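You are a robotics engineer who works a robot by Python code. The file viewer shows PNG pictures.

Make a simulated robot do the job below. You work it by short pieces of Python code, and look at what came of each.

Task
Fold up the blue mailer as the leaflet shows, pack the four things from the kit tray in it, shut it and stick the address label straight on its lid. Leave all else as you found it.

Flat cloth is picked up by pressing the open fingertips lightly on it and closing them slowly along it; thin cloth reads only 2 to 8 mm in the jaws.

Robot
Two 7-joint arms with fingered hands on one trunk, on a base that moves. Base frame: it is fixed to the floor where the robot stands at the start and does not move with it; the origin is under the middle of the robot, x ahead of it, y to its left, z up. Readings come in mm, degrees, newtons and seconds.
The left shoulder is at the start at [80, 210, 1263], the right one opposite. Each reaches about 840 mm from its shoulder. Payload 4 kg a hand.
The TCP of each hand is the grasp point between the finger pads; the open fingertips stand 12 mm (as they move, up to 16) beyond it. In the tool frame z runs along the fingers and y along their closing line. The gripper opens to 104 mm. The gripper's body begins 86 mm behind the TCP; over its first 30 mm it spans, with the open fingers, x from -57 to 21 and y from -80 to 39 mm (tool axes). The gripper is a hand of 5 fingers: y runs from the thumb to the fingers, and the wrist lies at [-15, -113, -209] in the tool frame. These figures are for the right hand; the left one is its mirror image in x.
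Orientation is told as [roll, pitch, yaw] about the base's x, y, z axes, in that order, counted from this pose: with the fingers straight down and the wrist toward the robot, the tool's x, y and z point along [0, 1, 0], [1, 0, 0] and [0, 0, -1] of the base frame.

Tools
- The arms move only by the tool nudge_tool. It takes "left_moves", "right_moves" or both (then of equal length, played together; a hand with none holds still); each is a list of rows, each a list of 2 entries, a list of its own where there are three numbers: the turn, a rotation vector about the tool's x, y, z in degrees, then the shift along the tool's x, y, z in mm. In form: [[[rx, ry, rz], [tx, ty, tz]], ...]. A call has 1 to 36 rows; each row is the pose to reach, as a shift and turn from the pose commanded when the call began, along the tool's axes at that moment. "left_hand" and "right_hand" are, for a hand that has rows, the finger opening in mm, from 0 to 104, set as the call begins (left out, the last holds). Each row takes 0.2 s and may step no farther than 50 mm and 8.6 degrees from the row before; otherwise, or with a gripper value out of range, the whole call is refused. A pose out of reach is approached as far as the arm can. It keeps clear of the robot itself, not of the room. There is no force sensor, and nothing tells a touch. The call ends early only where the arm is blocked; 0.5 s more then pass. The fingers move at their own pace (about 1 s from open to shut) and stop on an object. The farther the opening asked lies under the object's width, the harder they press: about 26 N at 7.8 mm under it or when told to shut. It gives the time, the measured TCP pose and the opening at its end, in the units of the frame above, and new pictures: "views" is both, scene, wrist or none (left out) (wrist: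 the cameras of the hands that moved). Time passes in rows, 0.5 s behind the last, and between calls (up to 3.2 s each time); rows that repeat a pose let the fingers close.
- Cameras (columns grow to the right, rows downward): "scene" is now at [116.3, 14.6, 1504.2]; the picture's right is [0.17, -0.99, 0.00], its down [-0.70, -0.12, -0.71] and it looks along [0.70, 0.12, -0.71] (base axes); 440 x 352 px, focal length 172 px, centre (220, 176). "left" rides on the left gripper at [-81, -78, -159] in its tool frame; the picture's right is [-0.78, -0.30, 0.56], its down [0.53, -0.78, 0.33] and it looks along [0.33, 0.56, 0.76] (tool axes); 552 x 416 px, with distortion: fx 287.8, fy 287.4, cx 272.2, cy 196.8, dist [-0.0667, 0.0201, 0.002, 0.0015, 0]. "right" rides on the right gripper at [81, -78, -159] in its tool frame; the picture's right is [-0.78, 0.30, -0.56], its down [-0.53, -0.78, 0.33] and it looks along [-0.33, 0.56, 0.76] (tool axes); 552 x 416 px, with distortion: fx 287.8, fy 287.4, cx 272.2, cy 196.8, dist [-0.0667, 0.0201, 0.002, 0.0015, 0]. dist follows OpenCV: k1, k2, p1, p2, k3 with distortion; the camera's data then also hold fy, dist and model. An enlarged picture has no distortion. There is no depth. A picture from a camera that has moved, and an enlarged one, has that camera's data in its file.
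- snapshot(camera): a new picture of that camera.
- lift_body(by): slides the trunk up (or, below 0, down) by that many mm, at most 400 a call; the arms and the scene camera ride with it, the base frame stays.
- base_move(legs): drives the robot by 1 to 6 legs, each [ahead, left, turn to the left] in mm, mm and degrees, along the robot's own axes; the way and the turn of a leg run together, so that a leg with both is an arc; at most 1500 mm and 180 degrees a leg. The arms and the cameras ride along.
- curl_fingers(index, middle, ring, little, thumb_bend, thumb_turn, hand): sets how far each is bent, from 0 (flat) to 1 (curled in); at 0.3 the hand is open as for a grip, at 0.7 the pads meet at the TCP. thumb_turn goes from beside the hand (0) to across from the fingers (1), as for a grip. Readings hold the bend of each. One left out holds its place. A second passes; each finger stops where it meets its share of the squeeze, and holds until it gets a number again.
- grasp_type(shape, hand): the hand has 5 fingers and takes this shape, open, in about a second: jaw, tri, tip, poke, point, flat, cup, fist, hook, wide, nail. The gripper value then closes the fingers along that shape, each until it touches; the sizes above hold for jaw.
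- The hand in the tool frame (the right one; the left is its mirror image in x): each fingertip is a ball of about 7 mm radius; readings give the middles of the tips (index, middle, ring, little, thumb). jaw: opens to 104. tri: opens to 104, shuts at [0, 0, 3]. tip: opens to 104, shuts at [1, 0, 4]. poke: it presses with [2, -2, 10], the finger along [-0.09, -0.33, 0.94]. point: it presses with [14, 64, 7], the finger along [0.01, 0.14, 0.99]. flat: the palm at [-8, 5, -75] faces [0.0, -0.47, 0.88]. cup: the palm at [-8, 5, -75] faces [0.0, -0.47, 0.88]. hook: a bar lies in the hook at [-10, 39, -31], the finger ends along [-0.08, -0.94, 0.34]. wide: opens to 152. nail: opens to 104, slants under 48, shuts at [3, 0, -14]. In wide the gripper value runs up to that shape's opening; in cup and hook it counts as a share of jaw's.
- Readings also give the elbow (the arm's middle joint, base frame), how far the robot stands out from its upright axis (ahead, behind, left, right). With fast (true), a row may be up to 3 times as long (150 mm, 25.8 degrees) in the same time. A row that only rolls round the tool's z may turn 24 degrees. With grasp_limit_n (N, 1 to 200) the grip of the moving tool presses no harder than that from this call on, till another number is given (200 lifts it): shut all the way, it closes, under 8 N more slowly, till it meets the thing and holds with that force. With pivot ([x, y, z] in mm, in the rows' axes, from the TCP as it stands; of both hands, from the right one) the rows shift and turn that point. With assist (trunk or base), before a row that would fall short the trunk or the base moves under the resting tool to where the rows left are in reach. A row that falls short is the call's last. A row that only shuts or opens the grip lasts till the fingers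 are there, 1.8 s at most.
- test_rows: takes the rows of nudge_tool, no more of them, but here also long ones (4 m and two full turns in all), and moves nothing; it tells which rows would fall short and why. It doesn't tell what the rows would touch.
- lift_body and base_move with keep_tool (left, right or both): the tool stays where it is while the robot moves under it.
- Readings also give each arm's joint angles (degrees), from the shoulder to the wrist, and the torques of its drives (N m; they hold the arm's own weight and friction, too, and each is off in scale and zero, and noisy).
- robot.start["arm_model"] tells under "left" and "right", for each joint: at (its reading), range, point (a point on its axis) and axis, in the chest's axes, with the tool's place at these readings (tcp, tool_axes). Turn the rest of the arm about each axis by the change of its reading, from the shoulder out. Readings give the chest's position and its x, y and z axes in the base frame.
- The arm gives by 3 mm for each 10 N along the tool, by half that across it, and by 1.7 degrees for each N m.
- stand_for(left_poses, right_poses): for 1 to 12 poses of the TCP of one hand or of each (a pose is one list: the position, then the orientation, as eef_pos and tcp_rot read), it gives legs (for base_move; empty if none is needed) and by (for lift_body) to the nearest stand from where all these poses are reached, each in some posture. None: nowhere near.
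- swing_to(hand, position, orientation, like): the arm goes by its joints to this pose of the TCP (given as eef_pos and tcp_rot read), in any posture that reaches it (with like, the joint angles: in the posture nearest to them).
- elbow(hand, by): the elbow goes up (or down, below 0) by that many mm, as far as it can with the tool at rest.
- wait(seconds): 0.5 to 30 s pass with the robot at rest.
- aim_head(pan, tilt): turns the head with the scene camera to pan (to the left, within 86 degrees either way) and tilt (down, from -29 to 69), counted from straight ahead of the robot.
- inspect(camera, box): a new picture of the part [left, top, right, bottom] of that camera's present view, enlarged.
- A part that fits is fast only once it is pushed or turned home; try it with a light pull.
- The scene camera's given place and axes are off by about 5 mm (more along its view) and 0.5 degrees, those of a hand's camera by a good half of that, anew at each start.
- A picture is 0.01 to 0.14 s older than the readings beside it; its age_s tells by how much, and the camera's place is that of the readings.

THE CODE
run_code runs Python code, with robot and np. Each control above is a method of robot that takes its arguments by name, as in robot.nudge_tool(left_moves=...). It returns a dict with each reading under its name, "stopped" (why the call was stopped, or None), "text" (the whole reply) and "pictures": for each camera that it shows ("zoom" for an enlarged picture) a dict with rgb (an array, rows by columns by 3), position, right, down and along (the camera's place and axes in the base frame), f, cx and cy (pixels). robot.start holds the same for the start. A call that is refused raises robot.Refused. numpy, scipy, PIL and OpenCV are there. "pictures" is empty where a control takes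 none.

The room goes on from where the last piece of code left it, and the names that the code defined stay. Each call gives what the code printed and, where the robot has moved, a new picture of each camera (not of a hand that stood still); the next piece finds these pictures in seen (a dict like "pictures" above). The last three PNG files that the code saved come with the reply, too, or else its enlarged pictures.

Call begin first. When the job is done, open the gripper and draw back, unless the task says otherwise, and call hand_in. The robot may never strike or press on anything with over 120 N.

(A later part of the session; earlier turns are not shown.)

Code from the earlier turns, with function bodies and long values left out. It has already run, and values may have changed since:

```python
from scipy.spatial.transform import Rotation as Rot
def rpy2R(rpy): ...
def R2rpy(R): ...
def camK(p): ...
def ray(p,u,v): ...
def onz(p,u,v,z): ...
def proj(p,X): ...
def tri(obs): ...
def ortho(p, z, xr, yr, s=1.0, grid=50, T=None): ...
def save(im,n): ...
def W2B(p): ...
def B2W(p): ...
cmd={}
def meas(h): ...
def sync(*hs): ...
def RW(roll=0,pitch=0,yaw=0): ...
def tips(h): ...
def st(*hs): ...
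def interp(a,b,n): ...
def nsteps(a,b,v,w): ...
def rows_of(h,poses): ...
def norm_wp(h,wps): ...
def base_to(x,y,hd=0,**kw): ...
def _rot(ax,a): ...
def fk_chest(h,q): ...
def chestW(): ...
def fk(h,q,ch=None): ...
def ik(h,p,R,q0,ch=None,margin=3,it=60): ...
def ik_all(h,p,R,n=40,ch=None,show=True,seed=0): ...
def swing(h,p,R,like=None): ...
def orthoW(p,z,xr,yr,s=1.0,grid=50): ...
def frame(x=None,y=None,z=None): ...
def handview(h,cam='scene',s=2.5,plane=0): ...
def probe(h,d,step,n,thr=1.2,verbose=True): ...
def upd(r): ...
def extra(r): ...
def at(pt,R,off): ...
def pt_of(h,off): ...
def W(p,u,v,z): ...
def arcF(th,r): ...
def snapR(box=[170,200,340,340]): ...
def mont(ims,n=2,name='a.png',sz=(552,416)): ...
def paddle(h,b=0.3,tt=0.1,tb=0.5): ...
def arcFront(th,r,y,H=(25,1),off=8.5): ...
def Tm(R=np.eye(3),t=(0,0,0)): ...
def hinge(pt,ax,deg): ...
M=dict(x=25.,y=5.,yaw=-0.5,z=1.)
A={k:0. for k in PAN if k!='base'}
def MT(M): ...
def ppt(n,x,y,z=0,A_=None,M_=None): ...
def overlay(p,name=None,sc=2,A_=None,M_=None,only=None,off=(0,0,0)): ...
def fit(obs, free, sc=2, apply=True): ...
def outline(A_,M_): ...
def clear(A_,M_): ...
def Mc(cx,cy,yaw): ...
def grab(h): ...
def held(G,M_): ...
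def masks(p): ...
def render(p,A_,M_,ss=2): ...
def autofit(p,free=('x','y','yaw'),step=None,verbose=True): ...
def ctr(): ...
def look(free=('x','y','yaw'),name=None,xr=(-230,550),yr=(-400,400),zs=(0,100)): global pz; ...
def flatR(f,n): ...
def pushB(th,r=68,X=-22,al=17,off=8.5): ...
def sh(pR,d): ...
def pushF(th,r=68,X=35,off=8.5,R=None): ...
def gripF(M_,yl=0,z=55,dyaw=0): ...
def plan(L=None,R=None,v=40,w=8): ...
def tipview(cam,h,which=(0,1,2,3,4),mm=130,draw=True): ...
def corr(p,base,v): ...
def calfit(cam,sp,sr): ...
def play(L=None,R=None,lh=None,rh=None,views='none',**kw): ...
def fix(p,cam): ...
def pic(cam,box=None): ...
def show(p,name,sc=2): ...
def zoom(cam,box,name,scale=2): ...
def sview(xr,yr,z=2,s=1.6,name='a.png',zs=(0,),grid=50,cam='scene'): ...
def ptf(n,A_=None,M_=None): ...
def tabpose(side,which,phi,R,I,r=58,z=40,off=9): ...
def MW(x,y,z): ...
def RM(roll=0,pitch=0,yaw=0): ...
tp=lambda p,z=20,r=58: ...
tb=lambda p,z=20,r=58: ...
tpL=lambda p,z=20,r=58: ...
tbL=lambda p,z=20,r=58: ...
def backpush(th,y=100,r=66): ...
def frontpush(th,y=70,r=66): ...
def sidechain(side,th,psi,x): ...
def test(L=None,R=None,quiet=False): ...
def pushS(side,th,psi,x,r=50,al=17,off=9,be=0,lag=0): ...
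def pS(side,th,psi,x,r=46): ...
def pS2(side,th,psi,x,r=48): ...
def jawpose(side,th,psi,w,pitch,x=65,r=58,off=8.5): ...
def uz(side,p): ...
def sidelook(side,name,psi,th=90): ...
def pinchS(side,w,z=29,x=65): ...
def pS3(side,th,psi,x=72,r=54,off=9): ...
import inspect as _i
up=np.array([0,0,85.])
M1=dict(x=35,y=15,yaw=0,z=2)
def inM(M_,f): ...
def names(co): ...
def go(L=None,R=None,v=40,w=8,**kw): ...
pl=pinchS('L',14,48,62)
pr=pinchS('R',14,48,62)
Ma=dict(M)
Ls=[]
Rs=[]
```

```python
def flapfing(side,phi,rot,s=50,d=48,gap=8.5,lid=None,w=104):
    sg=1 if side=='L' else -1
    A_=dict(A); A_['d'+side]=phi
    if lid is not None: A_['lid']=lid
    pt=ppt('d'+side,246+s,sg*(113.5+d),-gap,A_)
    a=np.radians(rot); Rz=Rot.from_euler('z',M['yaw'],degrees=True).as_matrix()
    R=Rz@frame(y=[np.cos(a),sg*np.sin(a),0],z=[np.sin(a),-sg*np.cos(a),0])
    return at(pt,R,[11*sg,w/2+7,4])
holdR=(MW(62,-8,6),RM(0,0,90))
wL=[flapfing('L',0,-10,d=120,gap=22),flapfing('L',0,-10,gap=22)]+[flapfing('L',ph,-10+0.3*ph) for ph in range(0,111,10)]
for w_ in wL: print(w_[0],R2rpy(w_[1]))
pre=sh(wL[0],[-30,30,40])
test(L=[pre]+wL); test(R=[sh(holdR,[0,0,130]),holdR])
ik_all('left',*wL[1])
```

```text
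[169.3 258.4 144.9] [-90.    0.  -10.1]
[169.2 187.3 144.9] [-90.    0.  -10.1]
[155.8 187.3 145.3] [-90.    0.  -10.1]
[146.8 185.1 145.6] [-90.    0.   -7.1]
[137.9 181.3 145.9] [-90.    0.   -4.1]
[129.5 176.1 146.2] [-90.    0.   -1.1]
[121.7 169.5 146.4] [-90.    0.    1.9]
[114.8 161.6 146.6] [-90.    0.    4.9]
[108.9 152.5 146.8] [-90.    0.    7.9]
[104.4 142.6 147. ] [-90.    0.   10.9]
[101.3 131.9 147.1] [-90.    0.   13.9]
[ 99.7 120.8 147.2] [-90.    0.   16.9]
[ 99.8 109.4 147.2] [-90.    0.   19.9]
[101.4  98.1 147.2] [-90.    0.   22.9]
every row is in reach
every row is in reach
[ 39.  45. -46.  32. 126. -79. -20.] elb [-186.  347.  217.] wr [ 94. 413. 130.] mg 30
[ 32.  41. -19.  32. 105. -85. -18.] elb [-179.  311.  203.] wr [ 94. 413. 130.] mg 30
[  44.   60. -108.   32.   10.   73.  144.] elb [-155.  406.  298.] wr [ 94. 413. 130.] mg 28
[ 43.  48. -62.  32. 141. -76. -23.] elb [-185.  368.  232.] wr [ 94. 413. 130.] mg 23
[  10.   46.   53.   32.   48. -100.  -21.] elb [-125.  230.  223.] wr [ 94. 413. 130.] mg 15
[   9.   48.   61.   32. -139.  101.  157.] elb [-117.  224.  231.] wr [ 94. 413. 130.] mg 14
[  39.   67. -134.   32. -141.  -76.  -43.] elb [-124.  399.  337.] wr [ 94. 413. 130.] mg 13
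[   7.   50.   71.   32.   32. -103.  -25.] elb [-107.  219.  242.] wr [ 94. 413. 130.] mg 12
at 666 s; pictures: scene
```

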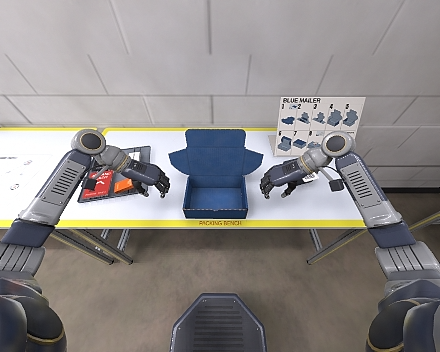

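```python
go(L=[pre],R=[sh(holdR,[0,0,130])],v=30,lh=104,rh=55,grasp_limit_n=30)
go(L=[wL[0]],R=[sh(holdR,[0,0,16])],v=15)
go(R=[holdR],v=3); go(L=[wL[1]],v=10); st()
print(tips('left'))
look(free=('x','y','yaw','lid'),name='a.png',xr=(-30,300),yr=(-200,330),zs=(0,320))
```

```text
left pos [169.8 187.4 142.8] rpy [-90.1   0.1  -9.8] err [ 0.7  0.  -2.1] w 99.4 q [ 40.  44. -46.  33. 127. -79. -20.] elb [-186.3  348.5  214.1]
right pos [100.3   4.8  14.1] rpy [ 0.1 -0.5 89.7] err [ 1.6 -0.9  8.1] w 55.8 q [ 16.  49. -66.  58.  77. -65. -64.] elb [-126.4 -292.3  236. ]
[[226.9 174.  148.3]
 [227.  173.2 132. ]
 [227.4 176.7 115.6]
 [229.  196.4  99.6]
 [111.5 196.1 142.6]]
{'x': 37.7, 'y': 13.2, 'yaw': 0.3, 'lid': 2.6}
at 677 s; pictures: scene, right, left, a.png
```

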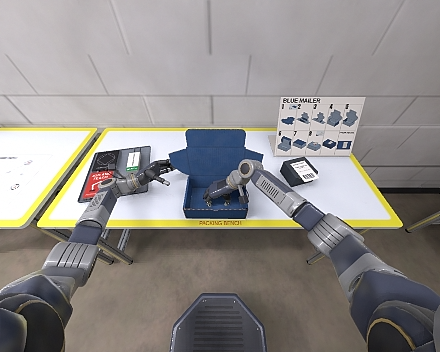

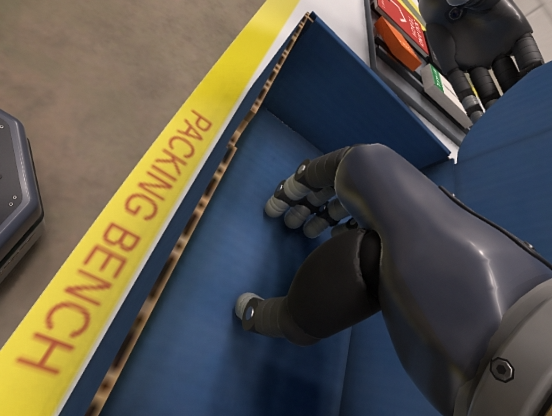

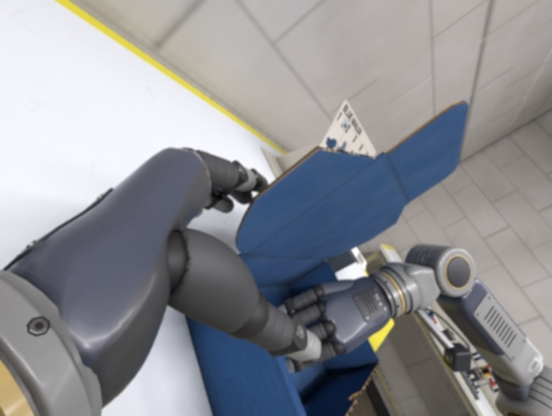

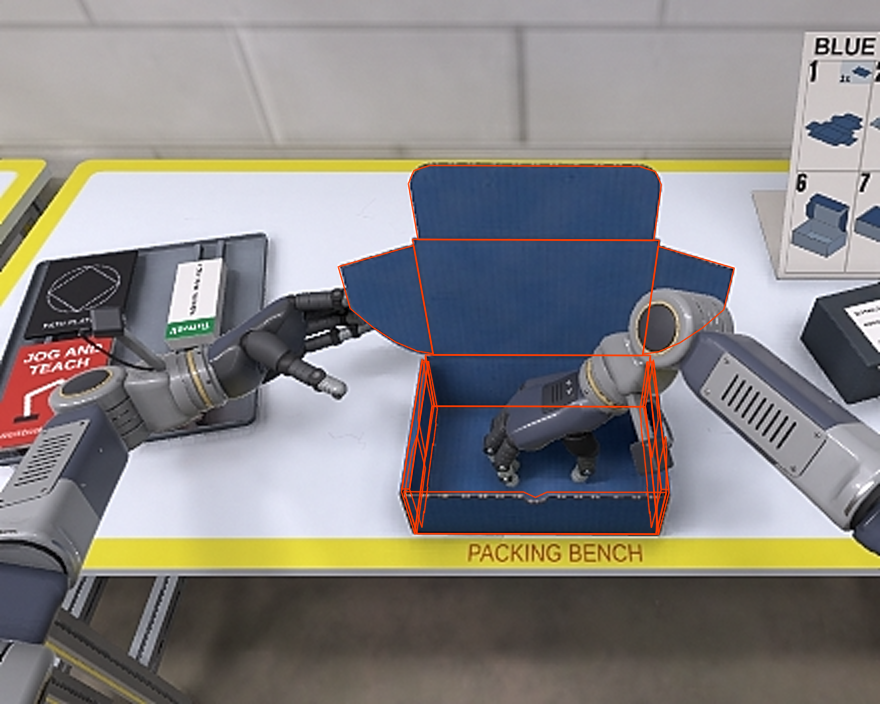

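```python
go(L=wL[2:8],v=5,w=3); st('left')
A['dL']=40;A['lid']=12
look(free=('x','y','yaw','lid','dL'),name='a.png',xr=(-30,300),yr=(-200,330),zs=(0,320))
```

```text
left pos [116.6 163.4 145.5] rpy [-90.    0.3   5.5] err [ 1.8  1.8 -1.1] w 100.8 q [ 64.  19. -54.  71. 109. -62.  -9.] elb [-310.6  293.6  151.5]
{'x': 36.9, 'y': 14.1, 'yaw': 0.1, 'lid': 15.3, 'dL': 35.0}
at 681 s; pictures: scene, left, a.png
```

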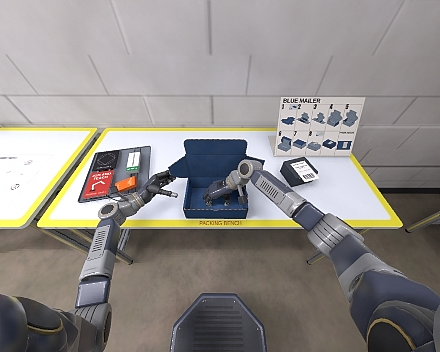

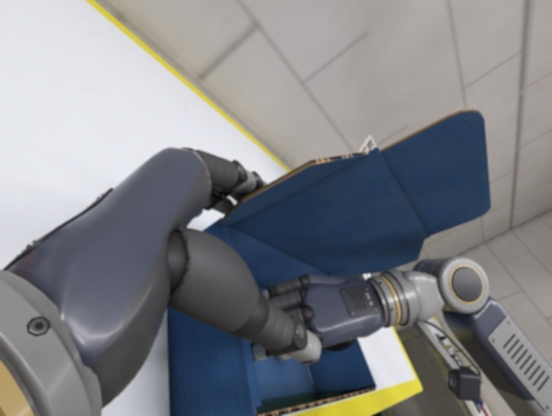

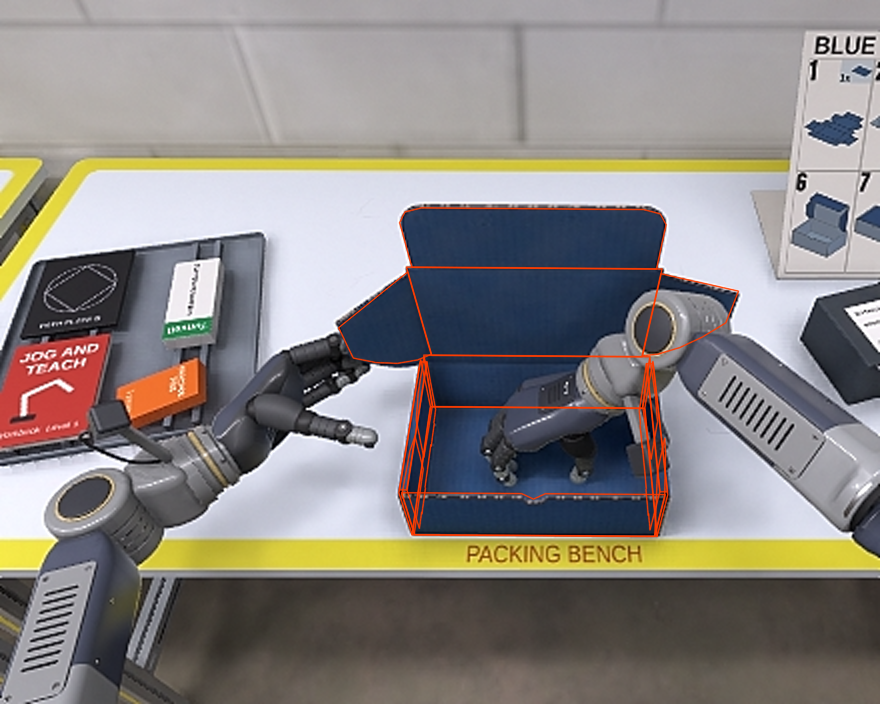

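```python
go(L=wL[8:12],v=5,w=3); st('left')
A['dL']=80;A['lid']=8
look(free=('x','y','yaw','lid','dL'),name='a.png',xr=(-30,300),yr=(-200,330),zs=(0,320))
```

```text
left pos [100.2 122.6 145.8] rpy [-90.    0.   17.3] err [ 0.5  1.8 -1.4] w 103.0 q [ 72.  -2. -53.  86.  92. -54.  -7.] elb [-355.7  193.4  141.5]
{'x': 37.8, 'y': 13.6, 'yaw': 0.2, 'lid': 9.8, 'dL': 83.7}
at 684 s; pictures: scene, left, a.png
```

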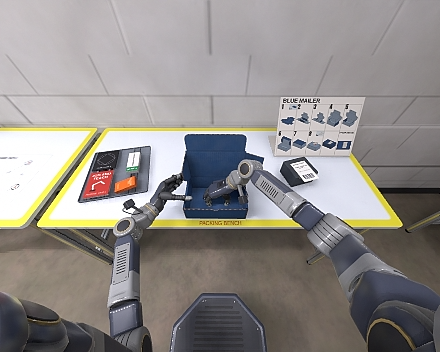

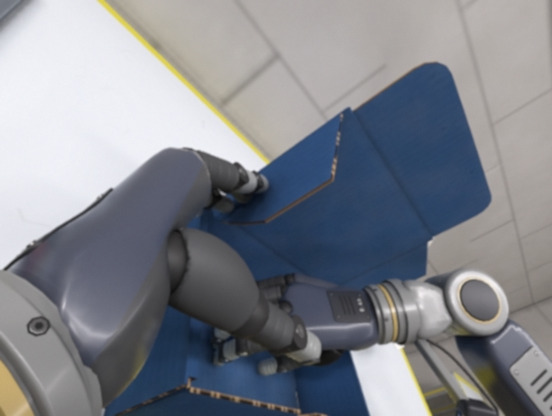

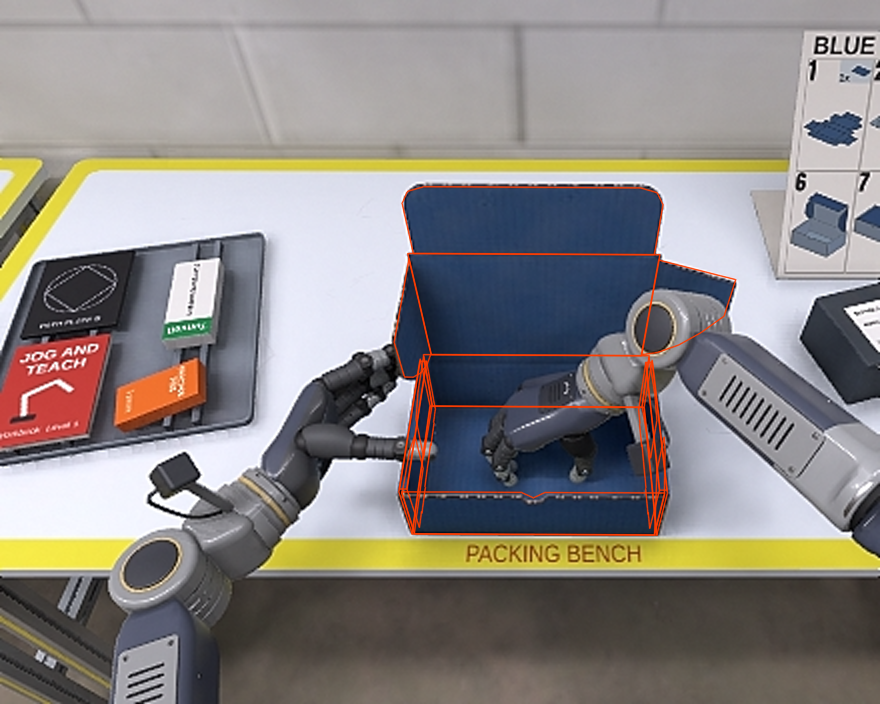

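```python
A['lid']=2.6
go(L=[flapfing('L',ph,15) for ph in (100,108,116)],v=5,w=3); st('left')
A['dL']=110;A['lid']=2
look(free=('lid','dL'),name='b.png',xr=(-30,300),yr=(-200,330),zs=(0,320))
A['lid']=2.6
go(L=[flapfing('L',ph,r_) for ph,r_ in ((100,12),(85,8),(70,4),(55,0),(40,-4))],v=8,w=4); st('left')
A['dL']=70
look(free=('x','y','yaw','lid','dL'),name='a.png',xr=(-30,300),yr=(-200,330),zs=(0,320))
```

```text
left pos [102.1 104.1 145.4] rpy [-89.9   0.2  16. ] err [ 1.1  2.8 -1.7] w 101.9 q [ 70.  -2. -54.  86.  92. -52.  -7.] elb [-353.9  195.5  140.9]
{'lid': 9.5, 'dL': 120.2}
left pos [122.9 175.4 143.3] rpy [-90.1   0.   -3.3] err [ 0.5 -0.4 -3.1] w 102.1 q [ 56.  29. -52.  58. 117. -70. -13.] elb [-271.5  331.8  174.4]
{'x': 37.2, 'y': 14.2, 'yaw': -0.3, 'lid': 9.0, 'dL': 80.6}
at 689 s; pictures: scene, left, b.png, a.png
```

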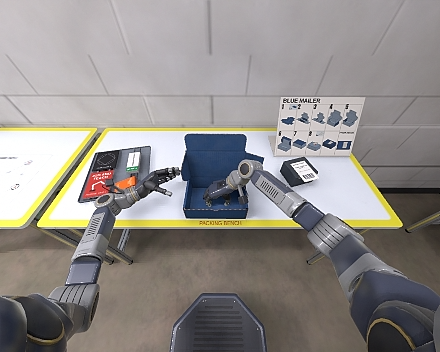

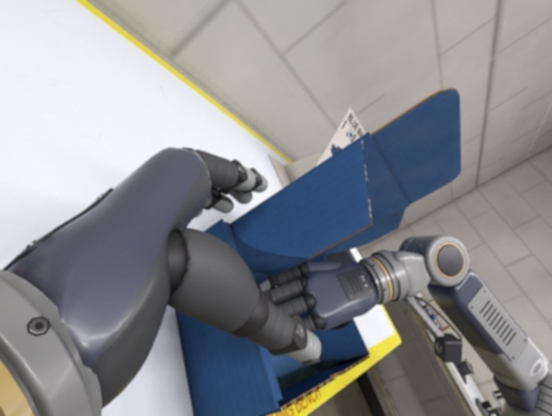

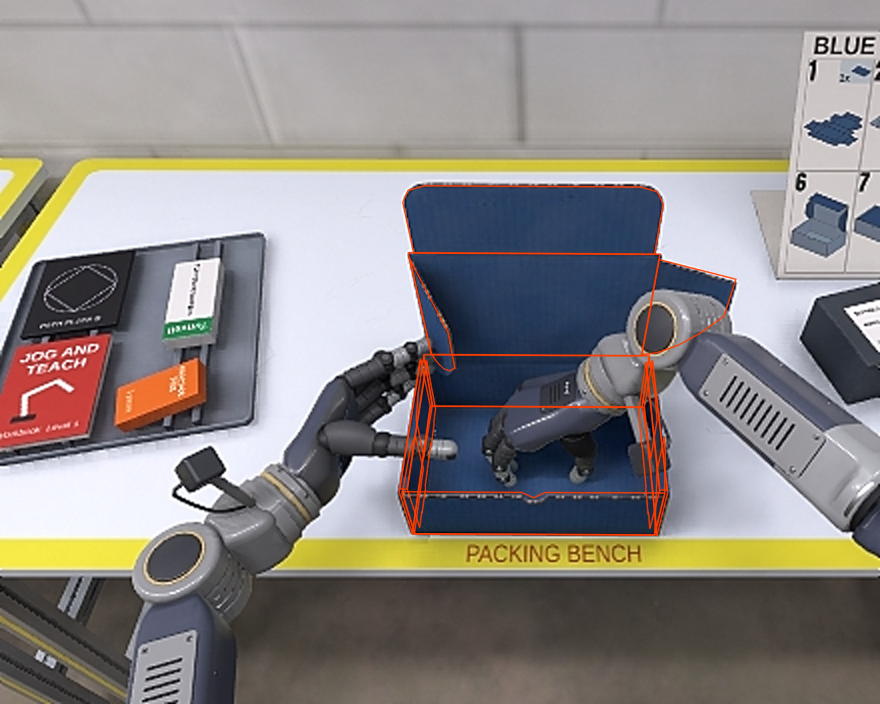

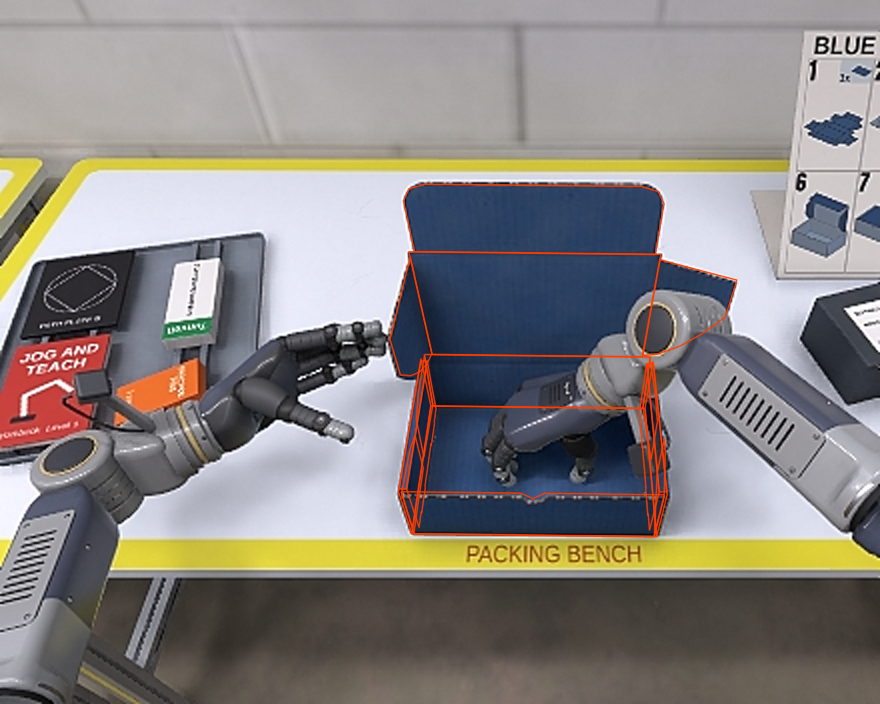

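```python
def flapfing2(side,phi,rot,s=62,d=48,gap=8.5,lid=None,w=104,tilt=25):
    sg=1 if side=='L' else -1
    A_=dict(A); A_['d'+side]=phi
    if lid is not None: A_['lid']=lid
    pt=ppt('d'+side,246+s,sg*(113.5+d),-gap,A_)
    a=np.radians(rot); t=np.radians(tilt); Rz=Rot.from_euler('z',M['yaw'],degrees=True).as_matrix()
    R=Rz@frame(y=[np.cos(a),sg*np.sin(a),0],z=[np.sin(a)*np.cos(t),-sg*np.cos(a)*np.cos(t),-np.sin(t)])
    return at(pt,R,[-6*sg,w/2+7,3.5])
holdL=(MW(62,2,6),RM(0,0,-55))
wR=[flapfing2('R',0,-10,d=110,gap=24,lid=6),flapfing2('R',0,-10,gap=24,lid=6)]+[flapfing2('R',ph,-10+0.25*ph,lid=6) for ph in range(0,101,10)]
preR=sh(wR[0],[-60,-20,50])
pL1=sh(cmd['left'],[-70,60,40]); pL2=(MW(-10,150,190),RM(0,0,-55))
pR1=sh(holdR,[0,0,140]); pR2=(MW(20,-200,200),RM(0,0,90))
print(wR[0][0],wR[1][0],preR[0])
test(L=[pL1,pL2,sh(holdL,[0,0,140]),holdL]); test(R=[pR1,pR2,preR]+wR)
```

```text
[ 167.3 -223.   143.1] [ 167.5 -161.8  143.1] [ 107.3 -243.   193.1]
every row is in reach
every row is in reach
at 689 s; pictures: scene
```

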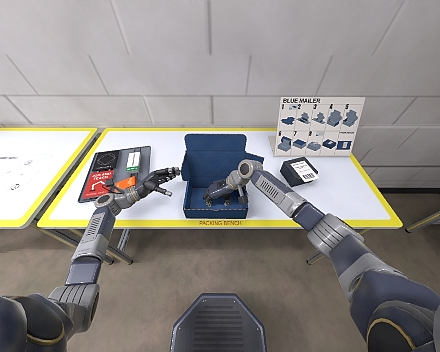

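```python
go(R=[sh(holdR,[0,0,16])],v=4)
go(L=[pL1],R=[pR1],v=20)
go(L=[pL2],R=[pR2],v=25,lh=55,rh=104)
go(L=[sh(holdL,[0,0,140])],R=[preR],v=25)
go(L=[sh(holdL,[0,0,16])],R=[wR[0]],v=15)
go(L=[holdL],v=3); go(R=[wR[1]],v=10); st(); print(tips('right'))
look(free=('x','y','yaw','lid','dL'),name='a.png',xr=(-30,300),yr=(-400,200),zs=(0,320))
```

```text
left pos [101.5  16.   15.5] rpy [  0.1  -0.2 -55. ] err [2.2 0.  9.5] w 55.6 q [ 30.  43. -78.  76.  52. -52. -17.] elb [-167.1  328.3  218.2]
right pos [ 169.2 -162.4  141.7] rpy [65.4  0.3  9.4] err [ 1.7 -0.6 -1.4] w 95.7 q [ 45.  41. -48.  58.  99. -67.  -8.] elb [-211.2 -351.6  207.3]
[[ 224.4 -147.8  145.4]
 [ 226.9 -154.   130. ]
 [ 228.4 -164.4  116.8]
 [ 231.3 -188.   110.7]
 [ 110.5 -171.2  141.7]]
{'x': 37.5, 'y': 15.8, 'yaw': -1.2, 'lid': 9.1, 'dL': 81.2}
at 709 s; pictures: scene, right, left, a.png
```

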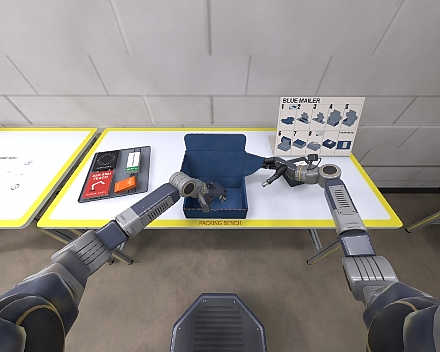

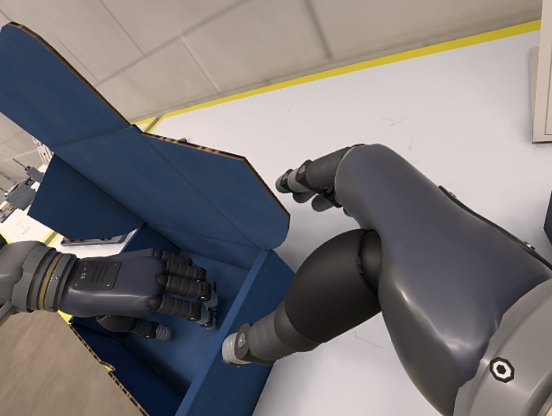

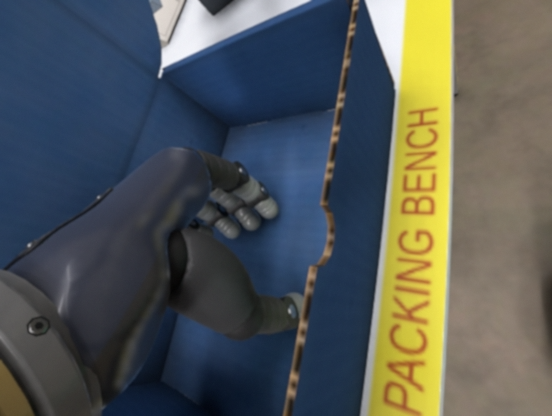

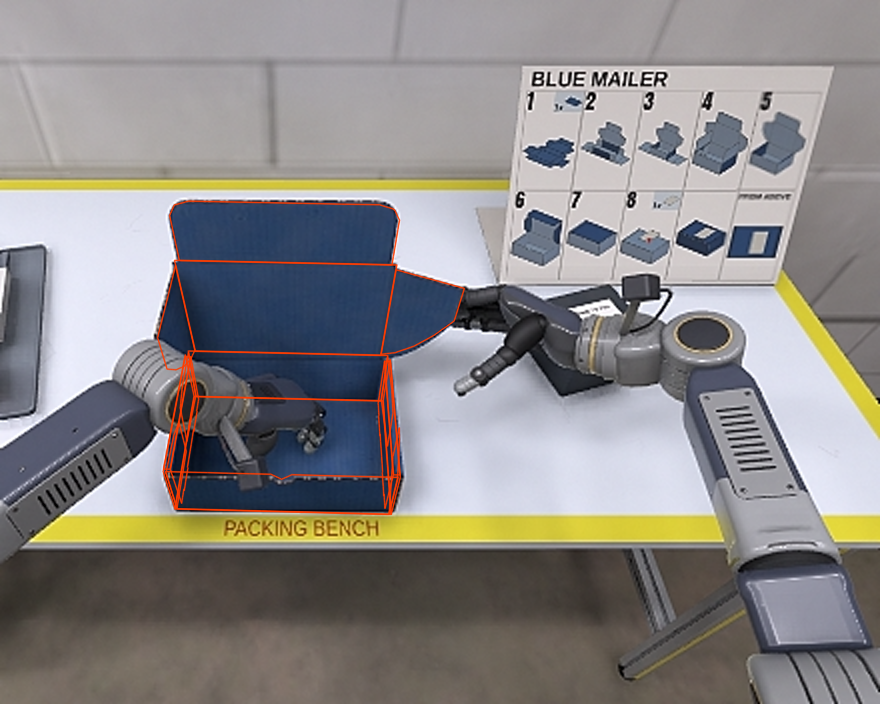

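```python
wR=[flapfing2('R',ph,-10+0.25*ph,lid=7,d=50) for ph in range(0,91,10)]
go(R=wR[:6],v=5,w=3); A['dR']=40
look(free=('lid','dR'),name='b.png',xr=(-30,300),yr=(-300,200),zs=(0,320))
go(R=wR[6:],v=5,w=3); A['dR']=85; st('right')
look(free=('x','y','yaw','lid','dR'),name='a.png',xr=(-30,300),yr=(-300,200),zs=(0,320))
```

```text
{'lid': 14.5, 'dR': 37.4}
right pos [  90.1 -102.8  139.4] rpy [ 65.4   0.1 -14. ] err [-0.3 -4.2 -0.9] w 96.5 q [ 68.   0. -57. 100.  58. -56.  13.] elb [-351.9 -205.4  140.5]
{'x': 37.2, 'y': 13.1, 'yaw': 0.1, 'lid': 10.9, 'dR': 82.1}
at 721 s; pictures: scene, right, b.png, a.png
```

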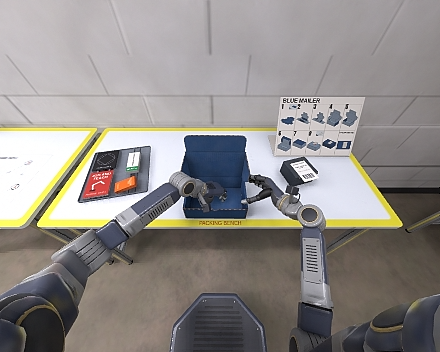

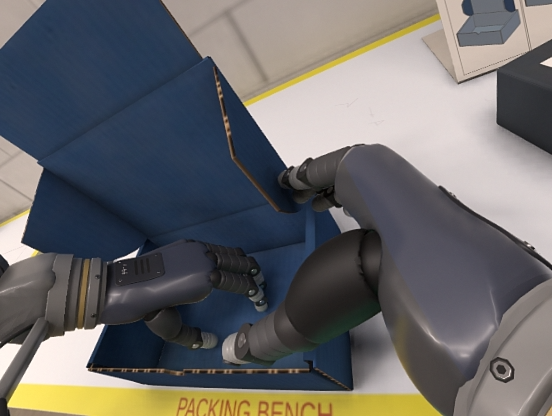

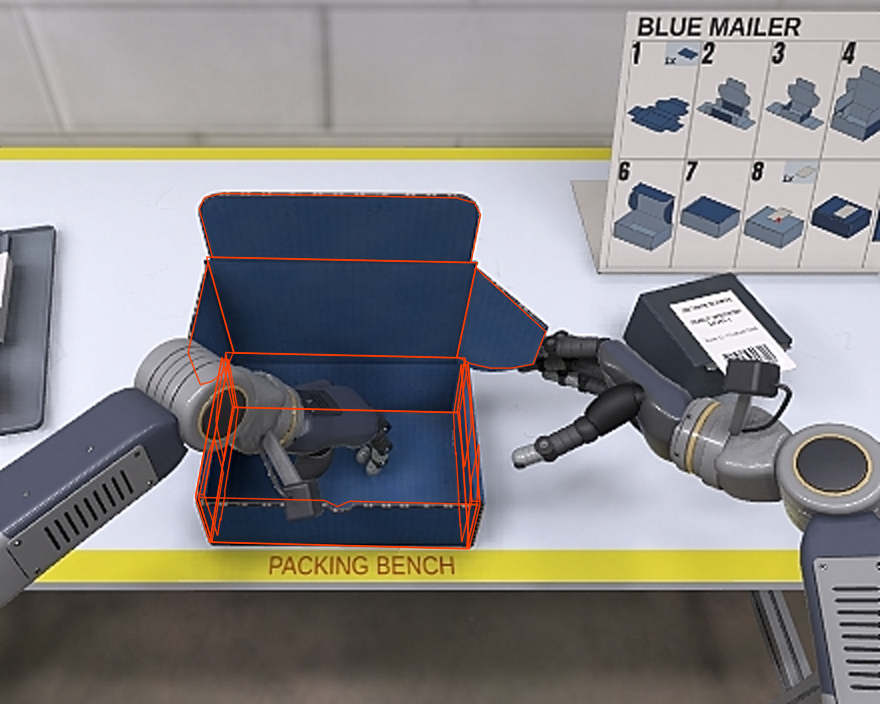

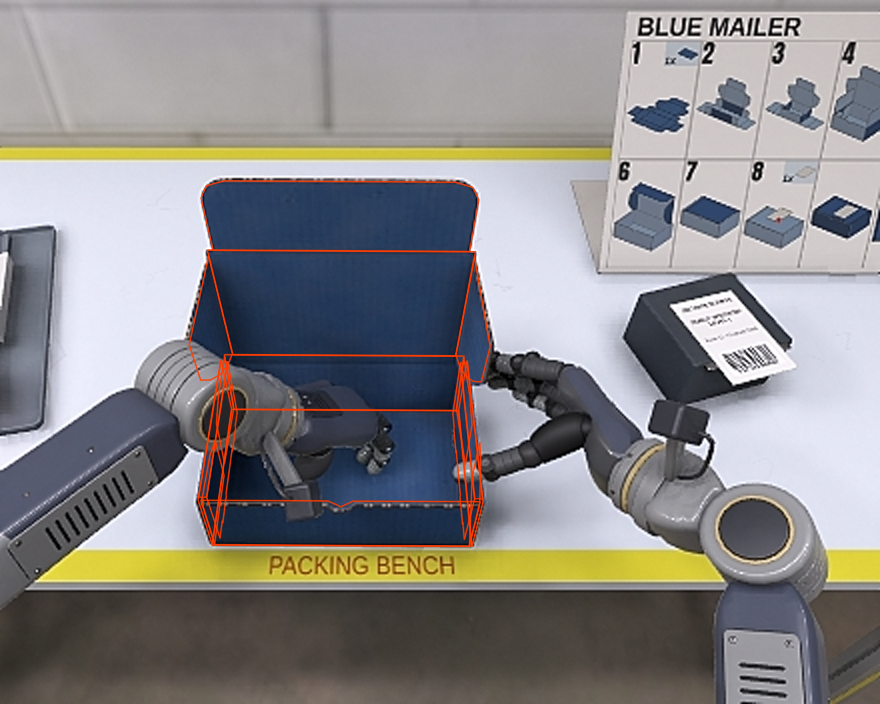

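```python
go(R=[flapfing2('R',ph,12,lid=7,d=50) for ph in (100,108,116)],v=5,w=3); st('right')
A['dR']=110
look(free=('lid','dR'),name='b.png',xr=(-30,300),yr=(-300,200),zs=(0,320))
if A['dR']<112:
    go(R=[flapfing2('R',116+(116-A['dR']),12,lid=7,d=50)],v=5,w=3); look(free=('lid','dR'),name='b.png',xr=(-30,300),yr=(-300,200),zs=(0,320))
go(R=[flapfing2('R',ph,r_,lid=7,d=50) for ph,r_ in ((100,10),(85,7),(70,4),(55,0),(45,-3))],v=8,w=4); st('right')
A['dR']=75
look(free=('x','y','yaw','lid','dR'),name='a.png',xr=(-30,300),yr=(-300,200),zs=(0,320))
```

```text
right pos [ 95.2 -79.5 140.3] rpy [ 65.4   0.  -12.5] err [ 1.3 -1.4 -0.1] w 96.5 q [ 65.   2. -59.  99.  57. -52.  15.] elb [-349.2 -215.2  142.4]
{'lid': 9.2, 'dR': 114.9}
right pos [ 113.  -149.6  139.3] rpy [65.2  0.   3. ] err [-0.4 -1.  -1.9] w 93.6 q [ 60.  27. -55.  80.  87. -64.   1.] elb [-283.6 -326.3  166.7]
{'x': 37.6, 'y': 13.1, 'yaw': 0.1, 'lid': 9.2, 'dR': 84.1}
at 732 s; pictures: scene, right, b.png, a.png
```

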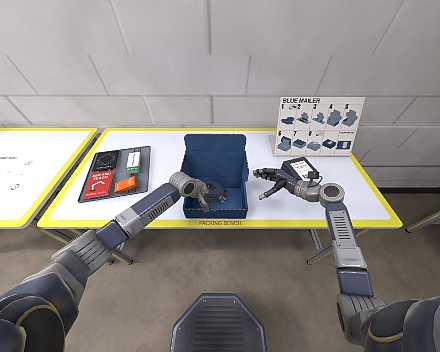

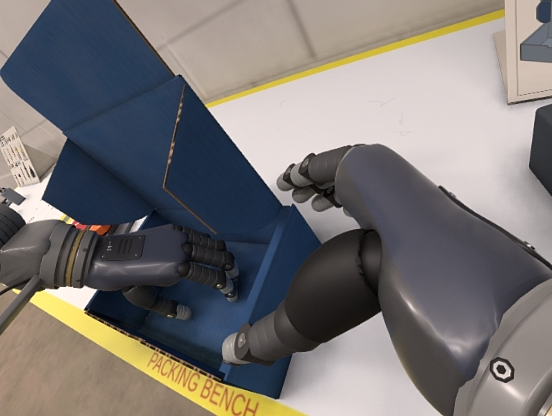

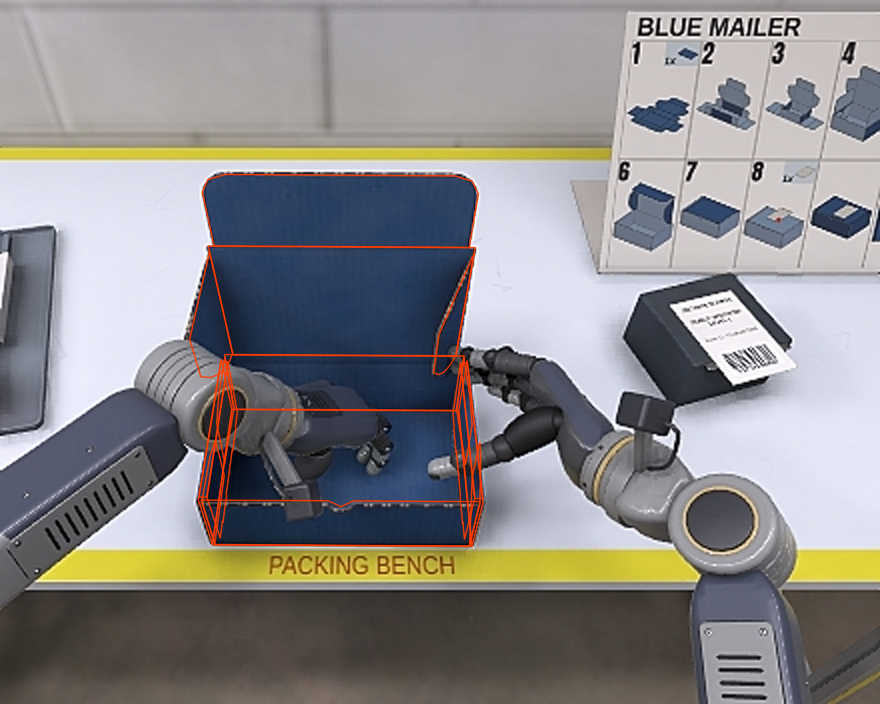

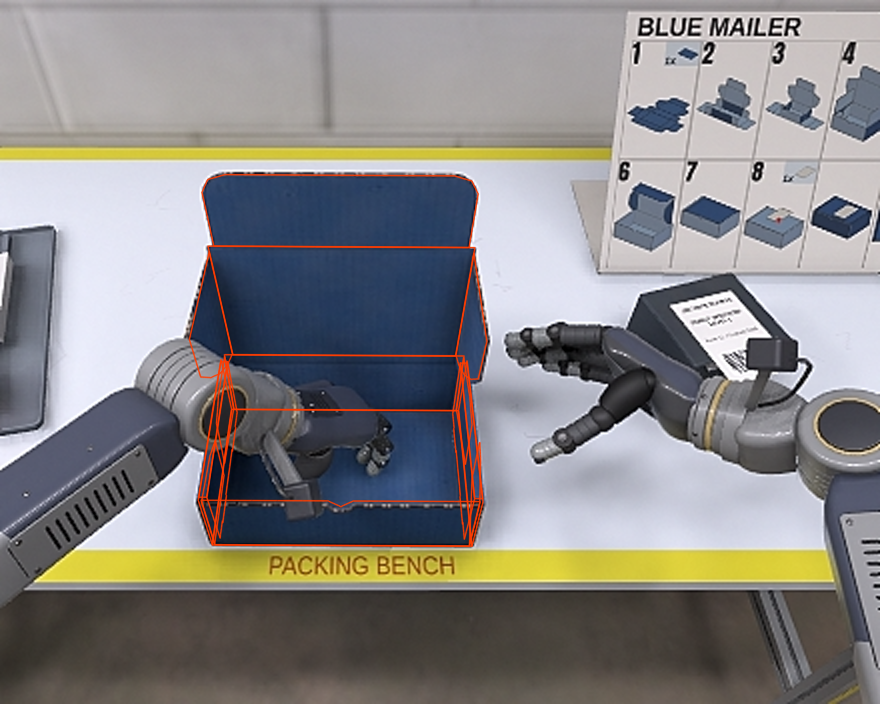

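```python
go(L=[sh(holdL,[0,0,16])],v=4)
go(L=[sh(holdL,[0,0,130]),(MW(-70,80,230),RM(0,0,-55))],R=[sh(cmd['right'],[-70,-40,40]),(MW(-120,-250,230),RM(0,0,50))],v=25,rh=60)
go(L=[(np.array([-60,300,240.]),RW(0,0,-40))],R=[(np.array([-110,-300,260.]),RW(0,0,40))],v=30)
look(free=('x','y','yaw','lid','dL','dR'),name='c.png',xr=(-30,300),yr=(-200,230),zs=(0,320))
st()
base_to(-400,330)
pt1=sview((60,540),(300,760),z=20,s=2,name='a.png',zs=(0,50))
show(pt1,'b.png')
```

```text
{'x': 37.0, 'y': 13.0, 'yaw': 0.1, 'lid': 9.2, 'dL': 79.7, 'dR': 84.5}
left pos [-58.9 299.6 238.2] rpy [ -0.3   0.2 -39.8] err [ 1.1 -0.4 -1.8] w 55.2 q [ 90.  51. -60. 121.  81. -98. -23.] elb [-353.2  434.7  244.4]
right pos [-112.  -299.2  258. ] rpy [ 0.   0.  39.9] err [-2.   0.8 -2. ] w 61.0 q [  96.   49.  -52.  128.   88. -107.  -22.] elb [-371.  -425.9  233. ]
base [-402.   331.8] -0.10000000000000142 None
at 745 s; pictures: scene, right, left, c.png, a.png, b.png
```

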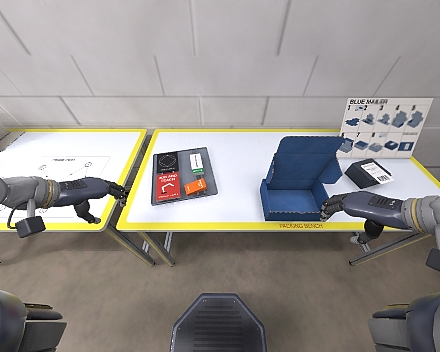

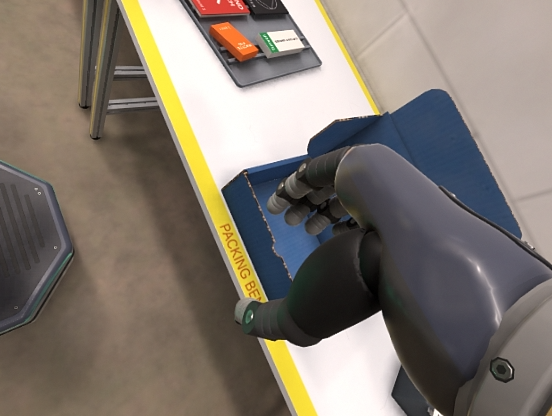

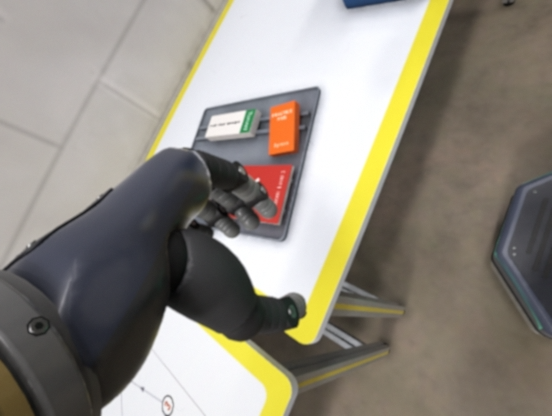

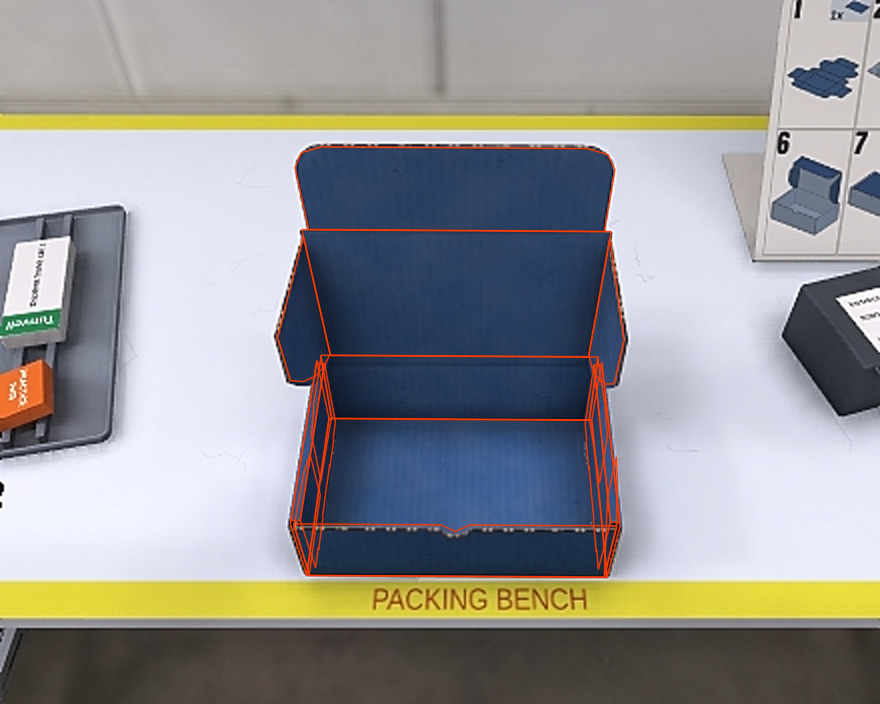

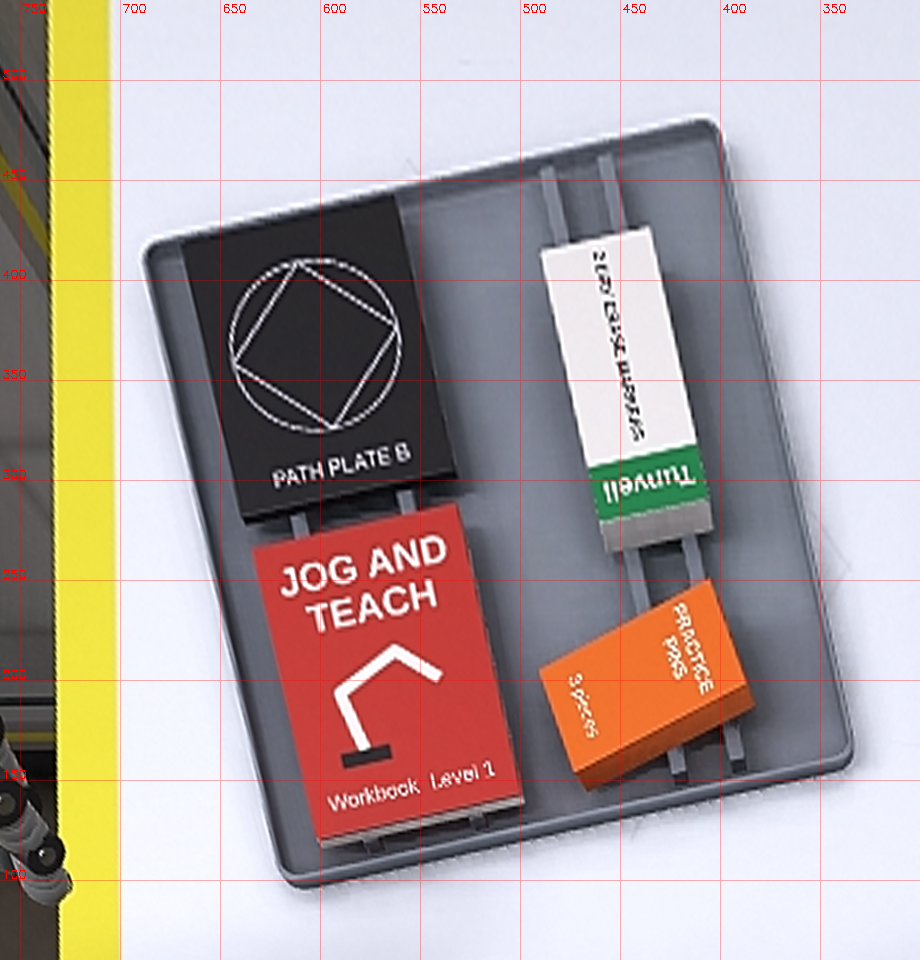

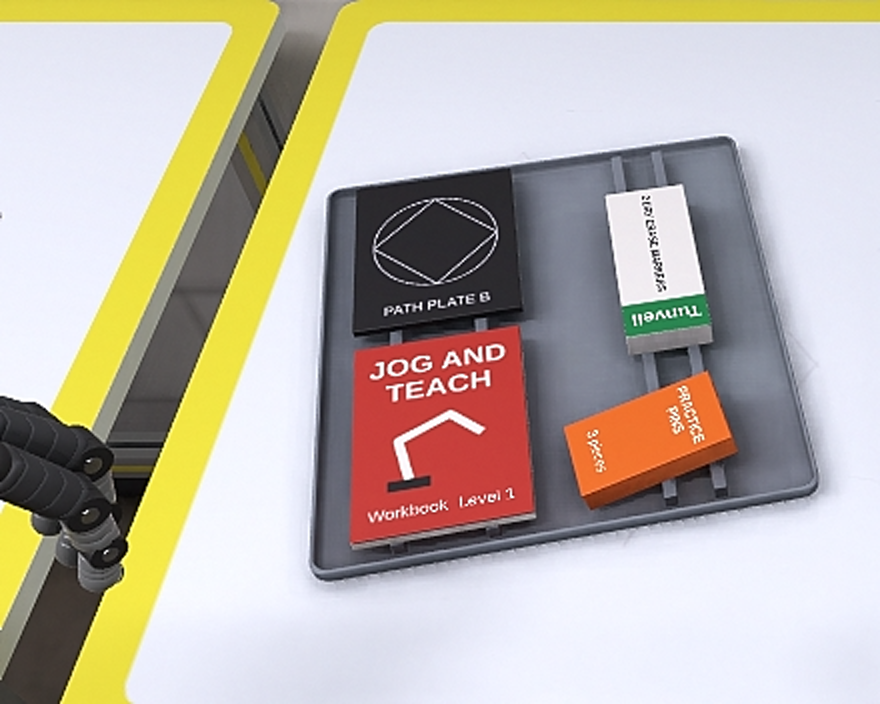

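```python
pS_=pic('scene',[145,142,225,210]); show(pS_,'a.png')
pLc=pic('left',[180,80,330,245]); show(pLc,'b.png')
pRc=pic('right',[180,0,330,95]); show(pRc,'c.png')
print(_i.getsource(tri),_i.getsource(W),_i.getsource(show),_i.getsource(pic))
print(pS_['rgb'].shape,pLc['rgb'].shape,pRc['rgb'].shape)
```

```text
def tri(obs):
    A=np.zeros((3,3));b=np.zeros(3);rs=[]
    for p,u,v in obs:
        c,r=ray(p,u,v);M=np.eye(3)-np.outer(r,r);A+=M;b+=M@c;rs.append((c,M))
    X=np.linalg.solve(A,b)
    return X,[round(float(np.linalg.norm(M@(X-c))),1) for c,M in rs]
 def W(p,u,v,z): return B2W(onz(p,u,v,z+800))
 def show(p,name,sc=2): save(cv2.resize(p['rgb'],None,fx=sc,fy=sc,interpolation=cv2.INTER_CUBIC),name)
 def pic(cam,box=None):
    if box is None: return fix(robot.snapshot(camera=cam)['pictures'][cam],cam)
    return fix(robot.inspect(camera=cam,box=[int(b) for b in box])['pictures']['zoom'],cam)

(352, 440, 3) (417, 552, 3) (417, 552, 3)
at 745 s; pictures: a.png, b.png, c.png
```

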